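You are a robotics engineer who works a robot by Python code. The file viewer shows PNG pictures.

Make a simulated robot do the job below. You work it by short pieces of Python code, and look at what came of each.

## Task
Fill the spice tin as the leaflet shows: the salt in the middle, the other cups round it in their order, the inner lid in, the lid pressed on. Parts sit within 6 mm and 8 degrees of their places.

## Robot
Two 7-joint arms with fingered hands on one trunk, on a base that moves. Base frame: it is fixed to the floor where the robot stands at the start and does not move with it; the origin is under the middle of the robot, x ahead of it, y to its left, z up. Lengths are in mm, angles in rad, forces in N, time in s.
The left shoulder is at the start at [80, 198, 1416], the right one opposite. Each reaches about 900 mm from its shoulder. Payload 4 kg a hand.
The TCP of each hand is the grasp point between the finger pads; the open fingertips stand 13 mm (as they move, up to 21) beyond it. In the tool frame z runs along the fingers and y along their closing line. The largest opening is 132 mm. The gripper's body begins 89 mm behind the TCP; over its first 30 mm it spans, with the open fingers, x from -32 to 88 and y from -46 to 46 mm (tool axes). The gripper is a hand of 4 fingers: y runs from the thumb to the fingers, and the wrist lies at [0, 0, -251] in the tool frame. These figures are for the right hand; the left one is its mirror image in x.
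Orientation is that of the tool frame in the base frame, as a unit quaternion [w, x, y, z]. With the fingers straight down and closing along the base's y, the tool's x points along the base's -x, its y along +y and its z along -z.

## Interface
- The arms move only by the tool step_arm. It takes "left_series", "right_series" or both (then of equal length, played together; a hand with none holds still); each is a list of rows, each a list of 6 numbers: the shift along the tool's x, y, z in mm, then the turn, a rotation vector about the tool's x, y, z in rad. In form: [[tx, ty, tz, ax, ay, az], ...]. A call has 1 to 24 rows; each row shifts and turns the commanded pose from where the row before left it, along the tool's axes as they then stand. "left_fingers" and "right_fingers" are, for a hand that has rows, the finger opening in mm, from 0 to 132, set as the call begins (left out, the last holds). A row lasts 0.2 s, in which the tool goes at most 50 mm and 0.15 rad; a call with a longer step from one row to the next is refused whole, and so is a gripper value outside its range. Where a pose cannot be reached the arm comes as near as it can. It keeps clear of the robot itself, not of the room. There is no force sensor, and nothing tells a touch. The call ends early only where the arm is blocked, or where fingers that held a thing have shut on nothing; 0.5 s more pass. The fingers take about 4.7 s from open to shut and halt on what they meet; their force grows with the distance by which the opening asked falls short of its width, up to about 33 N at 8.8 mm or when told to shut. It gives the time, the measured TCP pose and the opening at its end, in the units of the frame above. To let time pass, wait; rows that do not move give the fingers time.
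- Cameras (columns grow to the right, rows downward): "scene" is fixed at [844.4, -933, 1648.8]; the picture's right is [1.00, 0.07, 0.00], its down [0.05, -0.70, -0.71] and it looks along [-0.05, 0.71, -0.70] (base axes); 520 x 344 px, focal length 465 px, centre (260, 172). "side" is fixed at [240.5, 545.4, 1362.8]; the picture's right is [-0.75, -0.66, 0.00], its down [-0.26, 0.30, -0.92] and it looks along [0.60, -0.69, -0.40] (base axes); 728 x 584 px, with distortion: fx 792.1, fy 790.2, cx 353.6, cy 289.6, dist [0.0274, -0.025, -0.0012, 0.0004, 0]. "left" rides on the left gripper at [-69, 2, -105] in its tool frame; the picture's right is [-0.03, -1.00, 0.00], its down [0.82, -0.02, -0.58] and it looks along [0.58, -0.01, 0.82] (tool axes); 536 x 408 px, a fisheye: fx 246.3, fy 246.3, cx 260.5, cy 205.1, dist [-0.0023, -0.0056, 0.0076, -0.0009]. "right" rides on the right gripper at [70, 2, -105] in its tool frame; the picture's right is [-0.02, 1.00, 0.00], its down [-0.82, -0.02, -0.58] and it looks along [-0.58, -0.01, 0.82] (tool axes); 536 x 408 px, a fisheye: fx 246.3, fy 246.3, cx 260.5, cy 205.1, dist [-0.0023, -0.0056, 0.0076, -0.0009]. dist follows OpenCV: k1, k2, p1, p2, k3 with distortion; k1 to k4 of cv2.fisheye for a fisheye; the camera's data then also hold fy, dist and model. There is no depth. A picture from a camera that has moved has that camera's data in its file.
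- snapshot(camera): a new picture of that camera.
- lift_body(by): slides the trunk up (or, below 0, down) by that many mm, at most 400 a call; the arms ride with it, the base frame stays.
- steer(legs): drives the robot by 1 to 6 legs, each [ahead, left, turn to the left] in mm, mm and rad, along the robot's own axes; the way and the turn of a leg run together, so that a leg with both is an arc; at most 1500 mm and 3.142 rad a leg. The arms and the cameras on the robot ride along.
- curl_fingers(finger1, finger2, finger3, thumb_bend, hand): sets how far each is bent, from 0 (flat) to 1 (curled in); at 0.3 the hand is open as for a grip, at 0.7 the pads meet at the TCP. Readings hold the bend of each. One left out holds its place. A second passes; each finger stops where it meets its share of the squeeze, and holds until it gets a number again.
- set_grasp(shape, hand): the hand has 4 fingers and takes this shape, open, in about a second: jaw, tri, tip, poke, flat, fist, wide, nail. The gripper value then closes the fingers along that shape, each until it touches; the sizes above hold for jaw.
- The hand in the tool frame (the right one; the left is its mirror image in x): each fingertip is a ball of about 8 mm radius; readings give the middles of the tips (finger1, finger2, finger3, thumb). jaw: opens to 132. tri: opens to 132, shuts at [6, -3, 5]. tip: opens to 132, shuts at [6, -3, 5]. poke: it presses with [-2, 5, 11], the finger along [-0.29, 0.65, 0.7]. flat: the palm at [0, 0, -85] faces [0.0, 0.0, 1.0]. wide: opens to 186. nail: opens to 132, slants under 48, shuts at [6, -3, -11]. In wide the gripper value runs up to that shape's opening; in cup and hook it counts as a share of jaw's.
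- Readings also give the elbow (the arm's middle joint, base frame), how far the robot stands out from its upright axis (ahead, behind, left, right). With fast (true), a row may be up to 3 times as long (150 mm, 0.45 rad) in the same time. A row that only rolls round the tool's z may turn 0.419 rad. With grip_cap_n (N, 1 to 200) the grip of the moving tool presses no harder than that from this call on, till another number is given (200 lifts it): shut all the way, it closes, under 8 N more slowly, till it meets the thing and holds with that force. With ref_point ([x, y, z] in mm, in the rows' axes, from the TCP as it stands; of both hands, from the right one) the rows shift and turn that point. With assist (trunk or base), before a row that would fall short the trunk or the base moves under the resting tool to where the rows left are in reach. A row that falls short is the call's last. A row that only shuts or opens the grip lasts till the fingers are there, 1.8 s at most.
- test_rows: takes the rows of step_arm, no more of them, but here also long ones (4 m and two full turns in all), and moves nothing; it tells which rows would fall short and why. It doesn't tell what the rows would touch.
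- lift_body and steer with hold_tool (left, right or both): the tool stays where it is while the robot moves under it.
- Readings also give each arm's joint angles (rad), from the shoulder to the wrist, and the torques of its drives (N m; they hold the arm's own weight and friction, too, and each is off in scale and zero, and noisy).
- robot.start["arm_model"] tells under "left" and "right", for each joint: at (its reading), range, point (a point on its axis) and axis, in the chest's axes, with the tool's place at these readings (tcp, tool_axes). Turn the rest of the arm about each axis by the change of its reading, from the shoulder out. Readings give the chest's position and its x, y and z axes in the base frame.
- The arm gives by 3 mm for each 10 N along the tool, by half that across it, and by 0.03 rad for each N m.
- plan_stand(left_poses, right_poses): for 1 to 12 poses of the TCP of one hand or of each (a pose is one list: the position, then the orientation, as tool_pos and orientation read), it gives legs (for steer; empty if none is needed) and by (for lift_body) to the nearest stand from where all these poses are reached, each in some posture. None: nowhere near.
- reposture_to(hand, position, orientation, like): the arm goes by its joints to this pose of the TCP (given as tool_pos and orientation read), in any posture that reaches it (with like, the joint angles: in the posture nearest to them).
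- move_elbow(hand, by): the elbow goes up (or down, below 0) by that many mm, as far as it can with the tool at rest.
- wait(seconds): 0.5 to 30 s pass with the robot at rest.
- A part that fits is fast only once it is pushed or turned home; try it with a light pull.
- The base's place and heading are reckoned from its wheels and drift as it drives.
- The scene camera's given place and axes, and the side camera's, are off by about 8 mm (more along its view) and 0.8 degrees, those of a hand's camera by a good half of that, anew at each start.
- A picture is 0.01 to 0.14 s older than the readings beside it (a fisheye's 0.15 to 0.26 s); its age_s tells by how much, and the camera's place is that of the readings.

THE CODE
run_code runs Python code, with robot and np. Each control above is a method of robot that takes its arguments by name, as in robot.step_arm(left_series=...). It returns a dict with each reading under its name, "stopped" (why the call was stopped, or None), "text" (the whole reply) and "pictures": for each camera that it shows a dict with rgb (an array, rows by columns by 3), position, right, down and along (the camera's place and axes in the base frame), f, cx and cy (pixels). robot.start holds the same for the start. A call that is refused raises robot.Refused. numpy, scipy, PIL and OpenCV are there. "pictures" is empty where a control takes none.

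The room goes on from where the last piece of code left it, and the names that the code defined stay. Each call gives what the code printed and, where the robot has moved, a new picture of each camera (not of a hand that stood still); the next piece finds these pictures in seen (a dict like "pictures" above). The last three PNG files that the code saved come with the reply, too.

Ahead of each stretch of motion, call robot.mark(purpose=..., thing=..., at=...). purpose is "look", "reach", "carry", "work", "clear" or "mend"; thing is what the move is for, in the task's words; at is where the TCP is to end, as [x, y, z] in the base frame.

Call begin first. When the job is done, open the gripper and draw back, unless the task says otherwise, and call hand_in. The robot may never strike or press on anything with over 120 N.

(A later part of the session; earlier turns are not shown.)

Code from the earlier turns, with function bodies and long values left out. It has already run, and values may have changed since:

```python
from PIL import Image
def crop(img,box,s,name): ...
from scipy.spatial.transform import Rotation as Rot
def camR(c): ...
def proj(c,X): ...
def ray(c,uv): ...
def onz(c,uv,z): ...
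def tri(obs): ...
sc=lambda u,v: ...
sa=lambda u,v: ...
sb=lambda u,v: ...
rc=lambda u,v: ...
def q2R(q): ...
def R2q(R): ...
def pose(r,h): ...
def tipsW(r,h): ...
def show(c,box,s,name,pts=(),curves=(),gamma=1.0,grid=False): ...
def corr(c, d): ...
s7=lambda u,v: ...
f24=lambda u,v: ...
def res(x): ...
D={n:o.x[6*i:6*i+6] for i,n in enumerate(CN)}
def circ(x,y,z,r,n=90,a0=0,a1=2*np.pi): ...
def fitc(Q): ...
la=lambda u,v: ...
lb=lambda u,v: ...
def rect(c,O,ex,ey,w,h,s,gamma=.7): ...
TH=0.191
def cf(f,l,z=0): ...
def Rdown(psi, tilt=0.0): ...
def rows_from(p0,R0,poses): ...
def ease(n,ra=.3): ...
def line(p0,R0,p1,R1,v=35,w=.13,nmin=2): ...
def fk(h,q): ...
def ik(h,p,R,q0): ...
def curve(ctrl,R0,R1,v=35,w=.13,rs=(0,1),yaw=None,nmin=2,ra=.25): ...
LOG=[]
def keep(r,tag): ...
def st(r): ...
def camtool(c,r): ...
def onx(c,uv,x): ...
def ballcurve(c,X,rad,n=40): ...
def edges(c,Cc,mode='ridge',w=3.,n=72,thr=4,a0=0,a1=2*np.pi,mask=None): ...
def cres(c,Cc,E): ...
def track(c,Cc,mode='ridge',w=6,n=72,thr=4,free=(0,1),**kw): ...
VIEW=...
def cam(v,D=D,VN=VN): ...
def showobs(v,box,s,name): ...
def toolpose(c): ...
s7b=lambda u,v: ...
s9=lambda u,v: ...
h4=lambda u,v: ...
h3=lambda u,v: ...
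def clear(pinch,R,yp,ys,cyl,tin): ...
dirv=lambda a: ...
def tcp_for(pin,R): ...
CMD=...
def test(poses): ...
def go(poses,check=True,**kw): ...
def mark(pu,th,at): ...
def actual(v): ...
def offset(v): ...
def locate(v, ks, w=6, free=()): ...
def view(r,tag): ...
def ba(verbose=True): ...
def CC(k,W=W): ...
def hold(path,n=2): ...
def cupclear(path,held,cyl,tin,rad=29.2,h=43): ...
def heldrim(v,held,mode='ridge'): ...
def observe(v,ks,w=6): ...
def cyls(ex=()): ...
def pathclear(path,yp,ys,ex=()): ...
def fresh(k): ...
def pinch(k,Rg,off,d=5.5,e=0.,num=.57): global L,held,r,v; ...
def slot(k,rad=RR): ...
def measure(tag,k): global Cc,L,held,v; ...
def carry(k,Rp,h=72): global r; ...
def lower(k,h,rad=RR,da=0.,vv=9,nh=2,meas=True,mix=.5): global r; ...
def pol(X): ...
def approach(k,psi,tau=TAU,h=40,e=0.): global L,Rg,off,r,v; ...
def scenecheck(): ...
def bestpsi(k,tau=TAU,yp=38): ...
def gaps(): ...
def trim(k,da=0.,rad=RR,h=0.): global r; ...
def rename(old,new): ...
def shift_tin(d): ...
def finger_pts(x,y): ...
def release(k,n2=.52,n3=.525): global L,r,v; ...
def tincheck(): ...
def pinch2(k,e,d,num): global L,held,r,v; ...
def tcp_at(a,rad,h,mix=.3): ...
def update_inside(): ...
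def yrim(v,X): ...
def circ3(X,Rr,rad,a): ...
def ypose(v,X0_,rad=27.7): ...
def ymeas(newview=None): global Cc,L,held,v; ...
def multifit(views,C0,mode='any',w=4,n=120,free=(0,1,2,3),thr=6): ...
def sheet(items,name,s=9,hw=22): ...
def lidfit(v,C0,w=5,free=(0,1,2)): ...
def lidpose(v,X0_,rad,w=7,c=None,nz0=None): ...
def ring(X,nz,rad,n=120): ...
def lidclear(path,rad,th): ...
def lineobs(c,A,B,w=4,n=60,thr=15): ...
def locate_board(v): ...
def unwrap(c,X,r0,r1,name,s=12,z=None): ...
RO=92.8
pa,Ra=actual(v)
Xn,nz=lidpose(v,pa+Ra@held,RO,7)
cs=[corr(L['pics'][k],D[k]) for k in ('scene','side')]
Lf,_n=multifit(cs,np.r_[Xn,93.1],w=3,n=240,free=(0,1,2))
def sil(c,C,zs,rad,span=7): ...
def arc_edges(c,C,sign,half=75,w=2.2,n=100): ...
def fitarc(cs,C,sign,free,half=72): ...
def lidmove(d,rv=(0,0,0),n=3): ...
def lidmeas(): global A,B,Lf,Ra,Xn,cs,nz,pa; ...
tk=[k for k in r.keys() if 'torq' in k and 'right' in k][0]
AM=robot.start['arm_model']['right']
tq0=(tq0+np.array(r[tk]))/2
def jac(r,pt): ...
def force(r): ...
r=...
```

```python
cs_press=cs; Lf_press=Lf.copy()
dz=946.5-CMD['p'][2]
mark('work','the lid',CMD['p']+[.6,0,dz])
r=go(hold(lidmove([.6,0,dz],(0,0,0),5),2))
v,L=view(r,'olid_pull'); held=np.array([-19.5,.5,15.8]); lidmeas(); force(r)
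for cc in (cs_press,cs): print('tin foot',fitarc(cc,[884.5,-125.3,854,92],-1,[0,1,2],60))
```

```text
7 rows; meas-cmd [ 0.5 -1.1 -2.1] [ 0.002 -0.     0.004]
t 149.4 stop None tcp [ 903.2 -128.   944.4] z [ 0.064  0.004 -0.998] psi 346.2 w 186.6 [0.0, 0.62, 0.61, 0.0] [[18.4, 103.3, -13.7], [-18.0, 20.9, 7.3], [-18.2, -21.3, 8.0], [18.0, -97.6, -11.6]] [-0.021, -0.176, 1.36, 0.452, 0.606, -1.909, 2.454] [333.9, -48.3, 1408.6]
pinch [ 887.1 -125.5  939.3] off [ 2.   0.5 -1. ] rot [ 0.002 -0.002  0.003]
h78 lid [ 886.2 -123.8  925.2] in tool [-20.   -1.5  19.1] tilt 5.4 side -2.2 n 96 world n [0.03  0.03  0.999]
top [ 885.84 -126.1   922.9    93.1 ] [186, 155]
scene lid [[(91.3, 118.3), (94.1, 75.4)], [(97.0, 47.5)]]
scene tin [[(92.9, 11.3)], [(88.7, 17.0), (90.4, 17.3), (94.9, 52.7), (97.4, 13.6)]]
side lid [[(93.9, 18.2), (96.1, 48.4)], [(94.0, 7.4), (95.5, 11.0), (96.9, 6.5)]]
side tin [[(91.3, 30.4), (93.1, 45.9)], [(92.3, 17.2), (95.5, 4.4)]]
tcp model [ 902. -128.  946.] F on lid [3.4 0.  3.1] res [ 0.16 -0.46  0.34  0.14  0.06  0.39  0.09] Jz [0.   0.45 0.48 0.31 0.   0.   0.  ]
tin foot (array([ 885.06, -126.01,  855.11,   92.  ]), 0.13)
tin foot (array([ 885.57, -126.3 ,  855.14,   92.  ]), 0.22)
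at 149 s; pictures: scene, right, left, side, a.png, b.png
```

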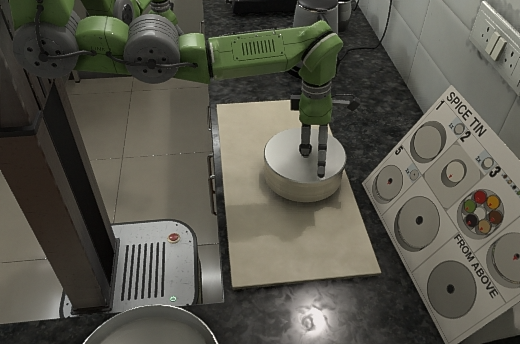

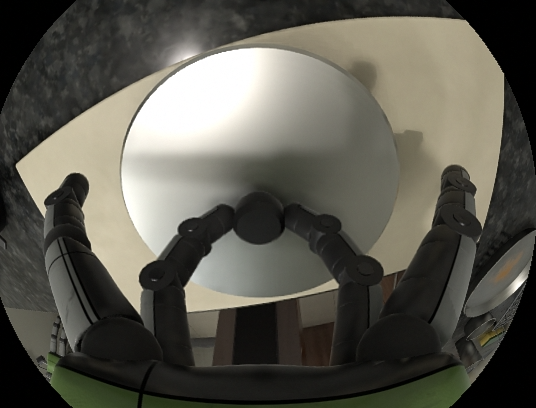

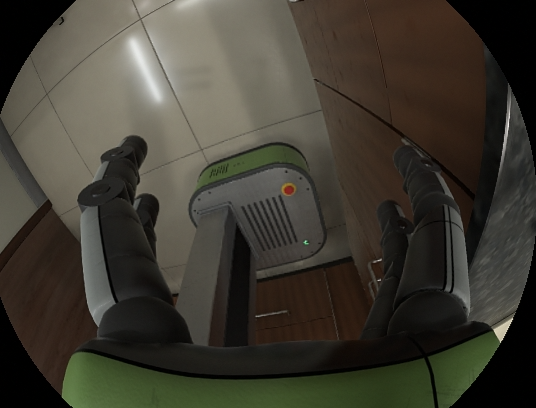

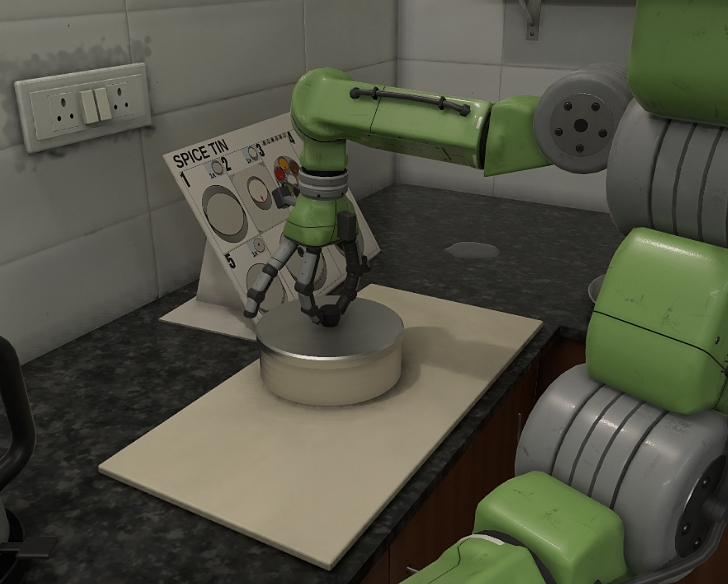

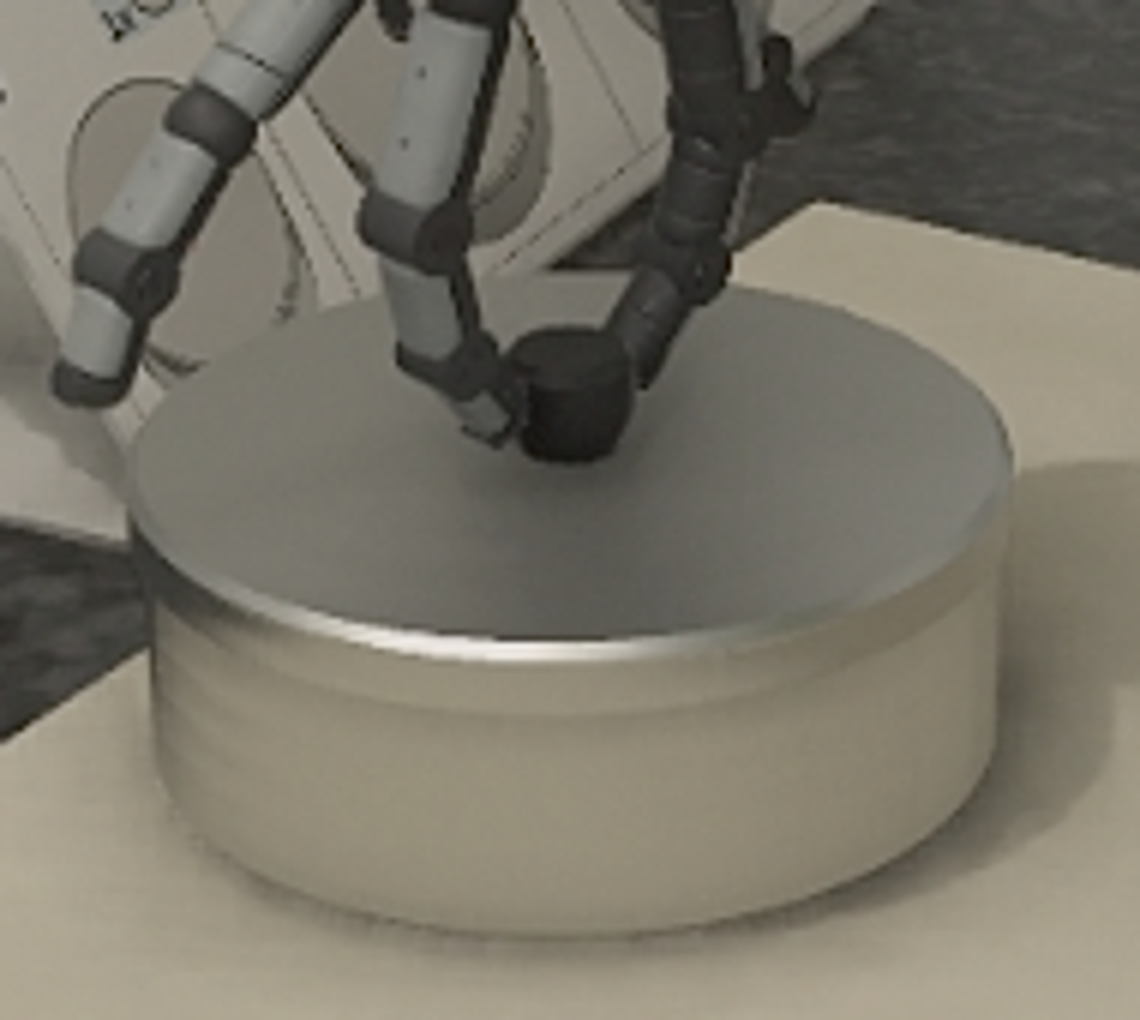

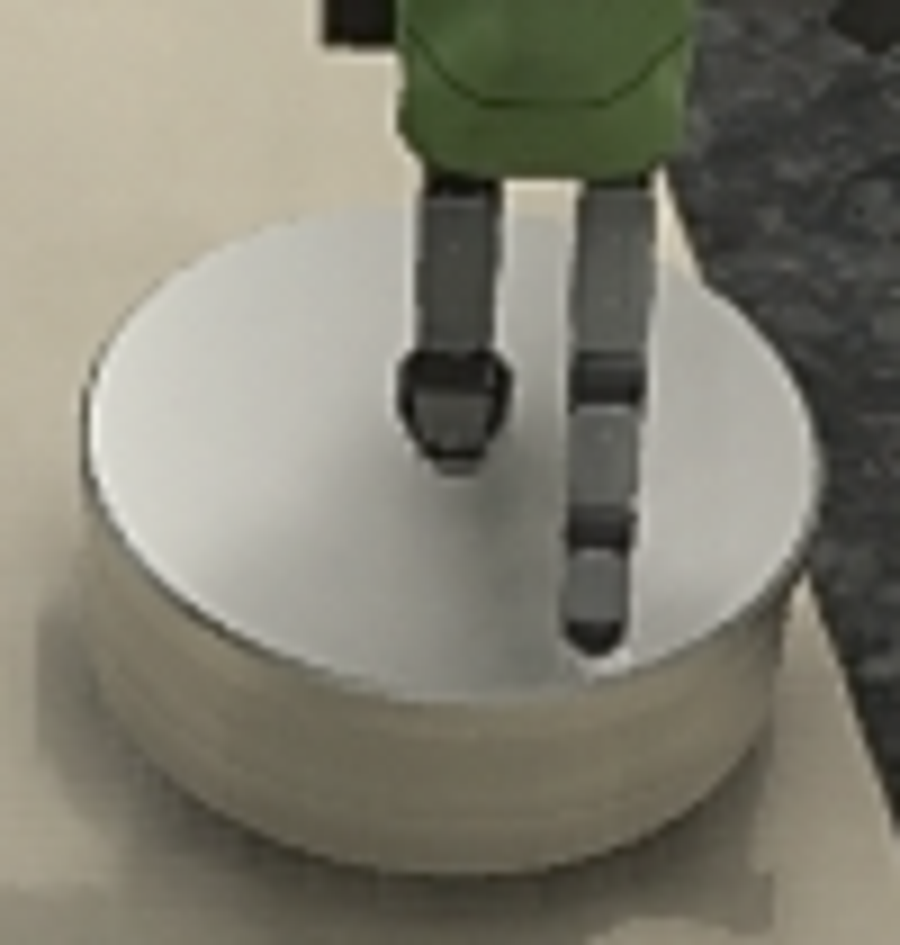

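```python
ims=[]
for k in('h75','h77','h78'):
    a=np.asarray(VIEW[k][1]['rgb']).astype(float)/255
    ims.append(Image.fromarray((a**.5*255).astype(np.uint8)).crop((165,175,360,265)).resize((1170,540),Image.BICUBIC))
im=Image.new('RGB',(1170,1620)); [im.paste(x,(0,540*i)) for i,x in enumerate(ims)]; im.save('a.png')
for Lg in LOG[-14:]:
    rr=Lg['r']
    if tk in rr: print(Lg['tag'],np.round(rr['right_tool_pos'],0),rr[tk],rr['right_joint angles'][:4],rr['chest position'],rr['right_fingertips'][1:3])
lidpose(v,[885.5,-125.8,923.2],RO,3)
```

```text
inner at rim [ 900. -122.  943.] [-0.4, 12.01, 11.2, 5.74, -0.1, 0.03, -0.11] [-0.026, -0.264, 1.316, 0.62] [333.2, -47.5, 1411.5] [[-18.0, 13.9, 6.2], [-17.5, -14.5, 5.7]]
inner entering [ 899. -122.  935.] [-0.51, 12.09, 10.8, 5.81, -0.1, 0.11, -0.16] [-0.028, -0.26, 1.297, 0.618] [333.3, -47.5, 1411.5] [[-18.0, 13.9, 6.2], [-17.5, -14.5, 5.7]]
inner down [ 899. -123.  920.] [-0.19, 11.35, 10.89, 6.12, -0.1, 0.1, -0.06] [-0.026, -0.25, 1.26, 0.613] [333.2, -47.5, 1411.5] [[-18.0, 13.9, 6.2], [-17.5, -14.5, 5.7]]
inner released [ 899. -122.  921.] [-0.19, 11.73, 10.06, 5.04, -0.06, 0.04, -0.12] [-0.026, -0.25, 1.26, 0.613] [333.1, -47.5, 1411.5] [[-17.4, 30.8, 5.7], [-18.1, -31.5, 5.1]]
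hover lid [ 941. -316.  906.] [-0.49, 14.12, 10.38, 5.46, -0.14, 0.07, -0.07] [0.386, 0.068, 1.033, 0.45] [333.4, -47.4, 1411.0] [[-17.4, 30.8, 5.7], [-17.4, -31.3, 6.2]]
at lid [ 944. -316.  883.] [-0.5, 14.14, 10.02, 5.5, -0.03, 0.02, -0.12] [0.384, 0.105, 0.96, 0.436] [333.6, -47.5, 1411.0] [[-17.4, 30.8, 5.7], [-17.4, -31.3, 6.2]]
lid pinched [ 943. -315.  885.] [-0.21, 14.04, 9.9, 4.28, -0.12, -0.13, -0.08] [0.384, 0.103, 0.962, 0.436] [333.2, -47.2, 1411.0] [[-18.1, 19.9, 6.8], [-18.0, -19.5, 6.8]]
olid_up [ 945. -319.  925.] [-0.12, 15.18, 10.81, 5.64, 0.03, -0.18, -0.01] [0.389, 0.073, 1.077, 0.435] [333.9, -47.6, 1411.0] [[-18.1, 19.9, 6.8], [-17.8, -20.3, 8.1]]
olid_over [ 904. -124.  963.] [0.5, 12.59, 11.66, 6.01, 0.0, -0.02, -0.09] [-0.035, -0.175, 1.395, 0.454] [332.8, -46.4, 1409.0] [[-18.1, 19.9, 6.8], [-17.8, -20.3, 8.1]]
olid_over2 [ 902. -127.  958.] [-0.46, 12.52, 11.15, 5.82, -0.13, -0.05, -0.07] [-0.028, -0.182, 1.384, 0.461] [332.6, -46.4, 1409.0] [[-18.1, 19.9, 6.8], [-17.8, -20.3, 8.1]]
olid_on [ 901. -127.  944.] [-0.13, 12.42, 11.29, 6.03, -0.08, -0.14, -0.11] [-0.023, -0.178, 1.354, 0.461] [332.8, -46.3, 1409.0] [[-18.3, 20.1, 8.3], [-17.8, -20.3, 8.1]]
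olid_press [ 903. -127.  939.] [0.01, 6.85, 5.06, 1.32, -0.28, 0.52, -0.07] [-0.021, -0.148, 1.319, 0.447] [330.9, -47.6, 1409.3] [[-18.3, 20.4, 7.4], [-18.3, -20.4, 7.2]]
olid_press2 [ 903. -126.  938.] [0.1, 1.82, -0.52, -2.21, -0.43, 1.45, -0.05] [-0.017, -0.127, 1.302, 0.435] [326.3, -46.4, 1409.9] [[-17.3, 21.0, 6.8], [-18.3, -19.5, 6.2]]
olid_pull [ 903. -128.  944.] [-0.11, 15.9, 13.4, 7.68, -0.34, 0.06, -0.17] [-0.021, -0.176, 1.36, 0.452] [333.9, -48.3, 1408.6] [[-18.0, 20.9, 7.3], [-18.2, -21.3, 8.0]]
h78 lid [ 885.7 -125.2  924.6] in tool [-20.4  -0.1  19.6] tilt 3.1 side -0.4 n 145 world n [-0.011  0.001  1.   ]
at 149 s; pictures: a.png
```

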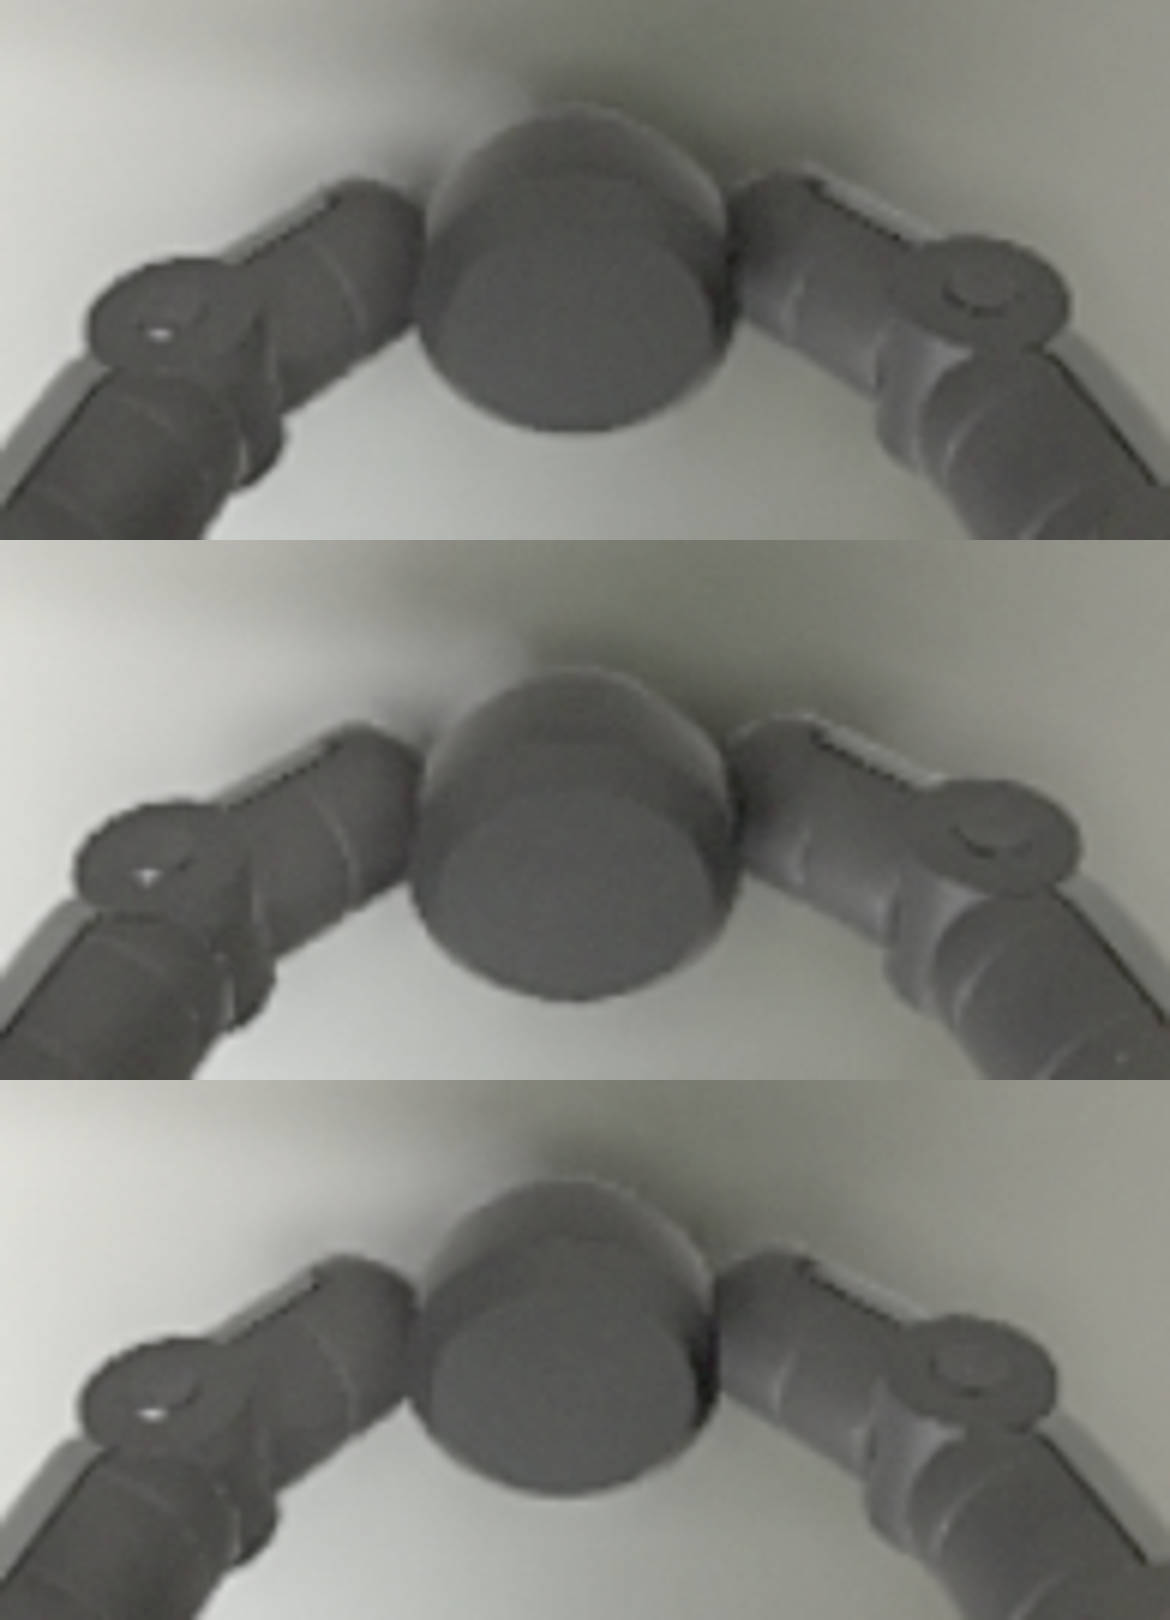

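```python
p0=CMD['p'].copy(); back=-np.array([np.cos(TH),np.sin(TH),0]); rt=np.array([np.sin(TH),-np.cos(TH),0])
pe=p0+back*120+rt*110+[0,0,135]
path=curve([p0,p0+[0,0,45],p0+[0,0,100],pe],CMD['R'],CMD['R'],v=35); print(test(path))
mark('clear','the lid',pe)
r=robot.curl_fingers(finger2=.54,finger3=.54,hand='right'); st(r)
ft=np.array(r['right_fingertips'])
if ft[1,1]-ft[2,1]<50:
    r=robot.wait(seconds=.5); st(r); ft=np.array(r['right_fingertips'])
assert ft[1,1]>24 and ft[2,1]<-24
r=go(path,right_fingers=186); v,L=view(r,'end')
cs=[corr(L['pics'][k],D[k]) for k in ('scene','side')]
print('top',multifit(cs,Lf,w=2.5,n=240,free=(0,1,2)),'foot',fitarc(cs,[885,-126,855,92],-1,[0,1,2],60))
show(cs[1],(235,260,425,420),6,'a.png',gamma=.7); show(cs[0],(255,115,355,210),9,'b.png',gamma=.8)
```

```text
every row is in reach
t 150.5 stop None tcp [ 903.5 -127.9  947.7] z [ 0.062  0.006 -0.998] psi 346.1 w 186.6 [0.0, 0.54, 0.54, 0.0] [[18.4, 103.3, -13.7], [-18.4, 35.1, 6.0], [-18.0, -35.7, 6.1], [18.0, -97.6, -11.6]] [-0.019, -0.171, 1.363, 0.449, 0.611, -1.918, 2.456] [333.3, -47.7, 1409.1]
9 rows; meas-cmd [-1.3  0.9  1.8] [ 0.006 -0.003  0.004]
t 152.8 stop None tcp [ 804.5 -256.8 1083.3] z [ 0.066  0.008 -0.998] psi 346.2 w 185.9 [0.02, 0.01, 0.03, 0.0] [[18.3, 101.3, -12.6], [-18.3, 103.6, -12.5], [-17.7, -102.2, -12.6], [17.5, -101.5, -13.8]] [0.293, -0.665, 1.644, 1.1, 1.161, -2.697, 2.677] [332.1, -48.2, 1413.6]
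top (array([ 885.93, -126.18,  922.83,   93.1 ]), [170, 187]) foot (array([ 885.61, -126.34,  855.12,   92.  ]), 0.22)
at 153 s; pictures: scene, right, side, a.png, b.png
```

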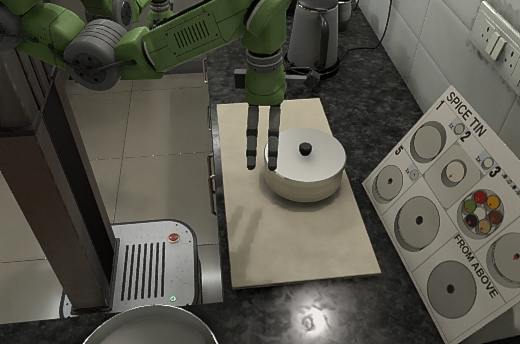

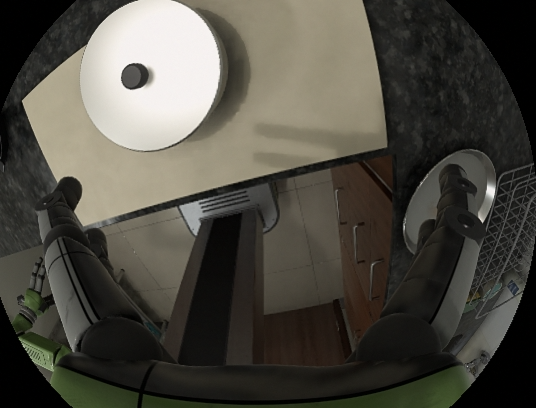

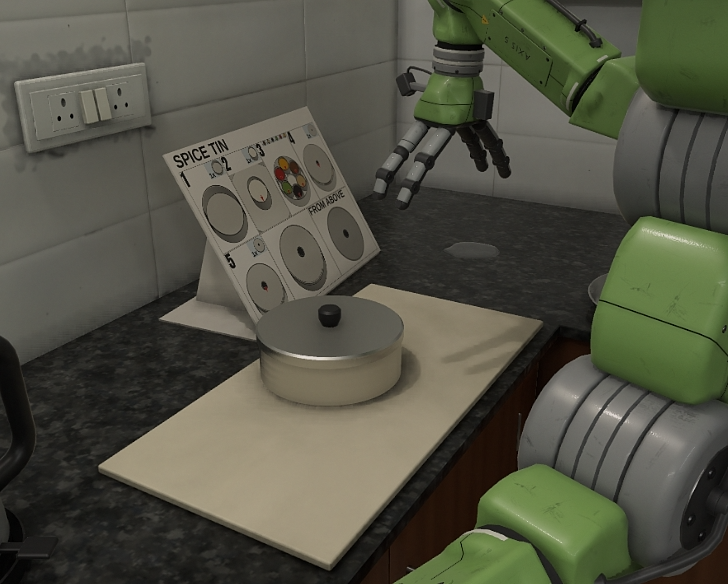

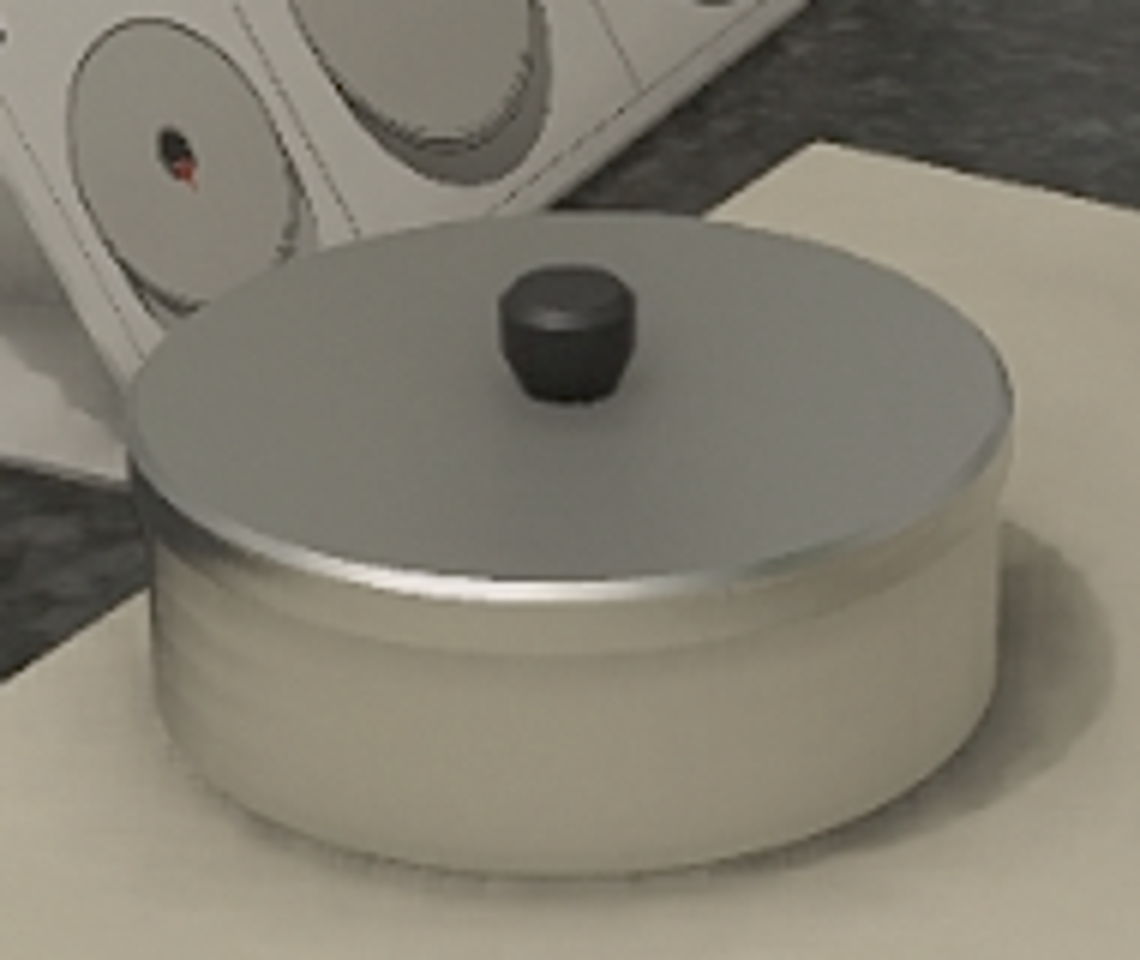

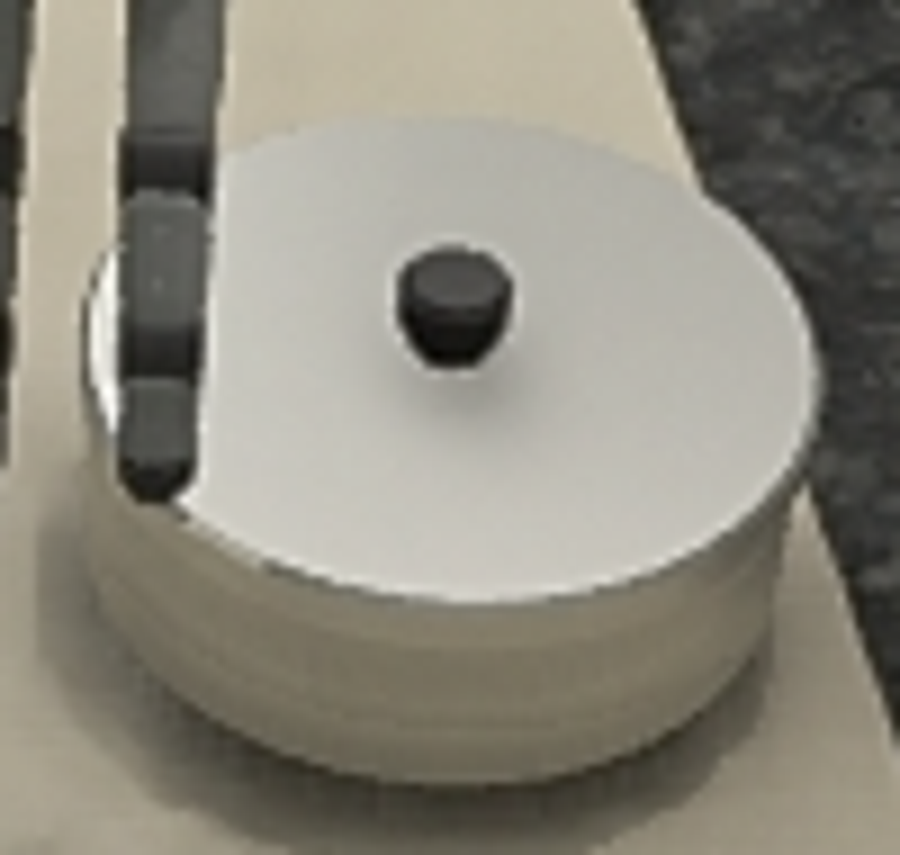

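Request:
hand_in()

```text
Handed in.
```

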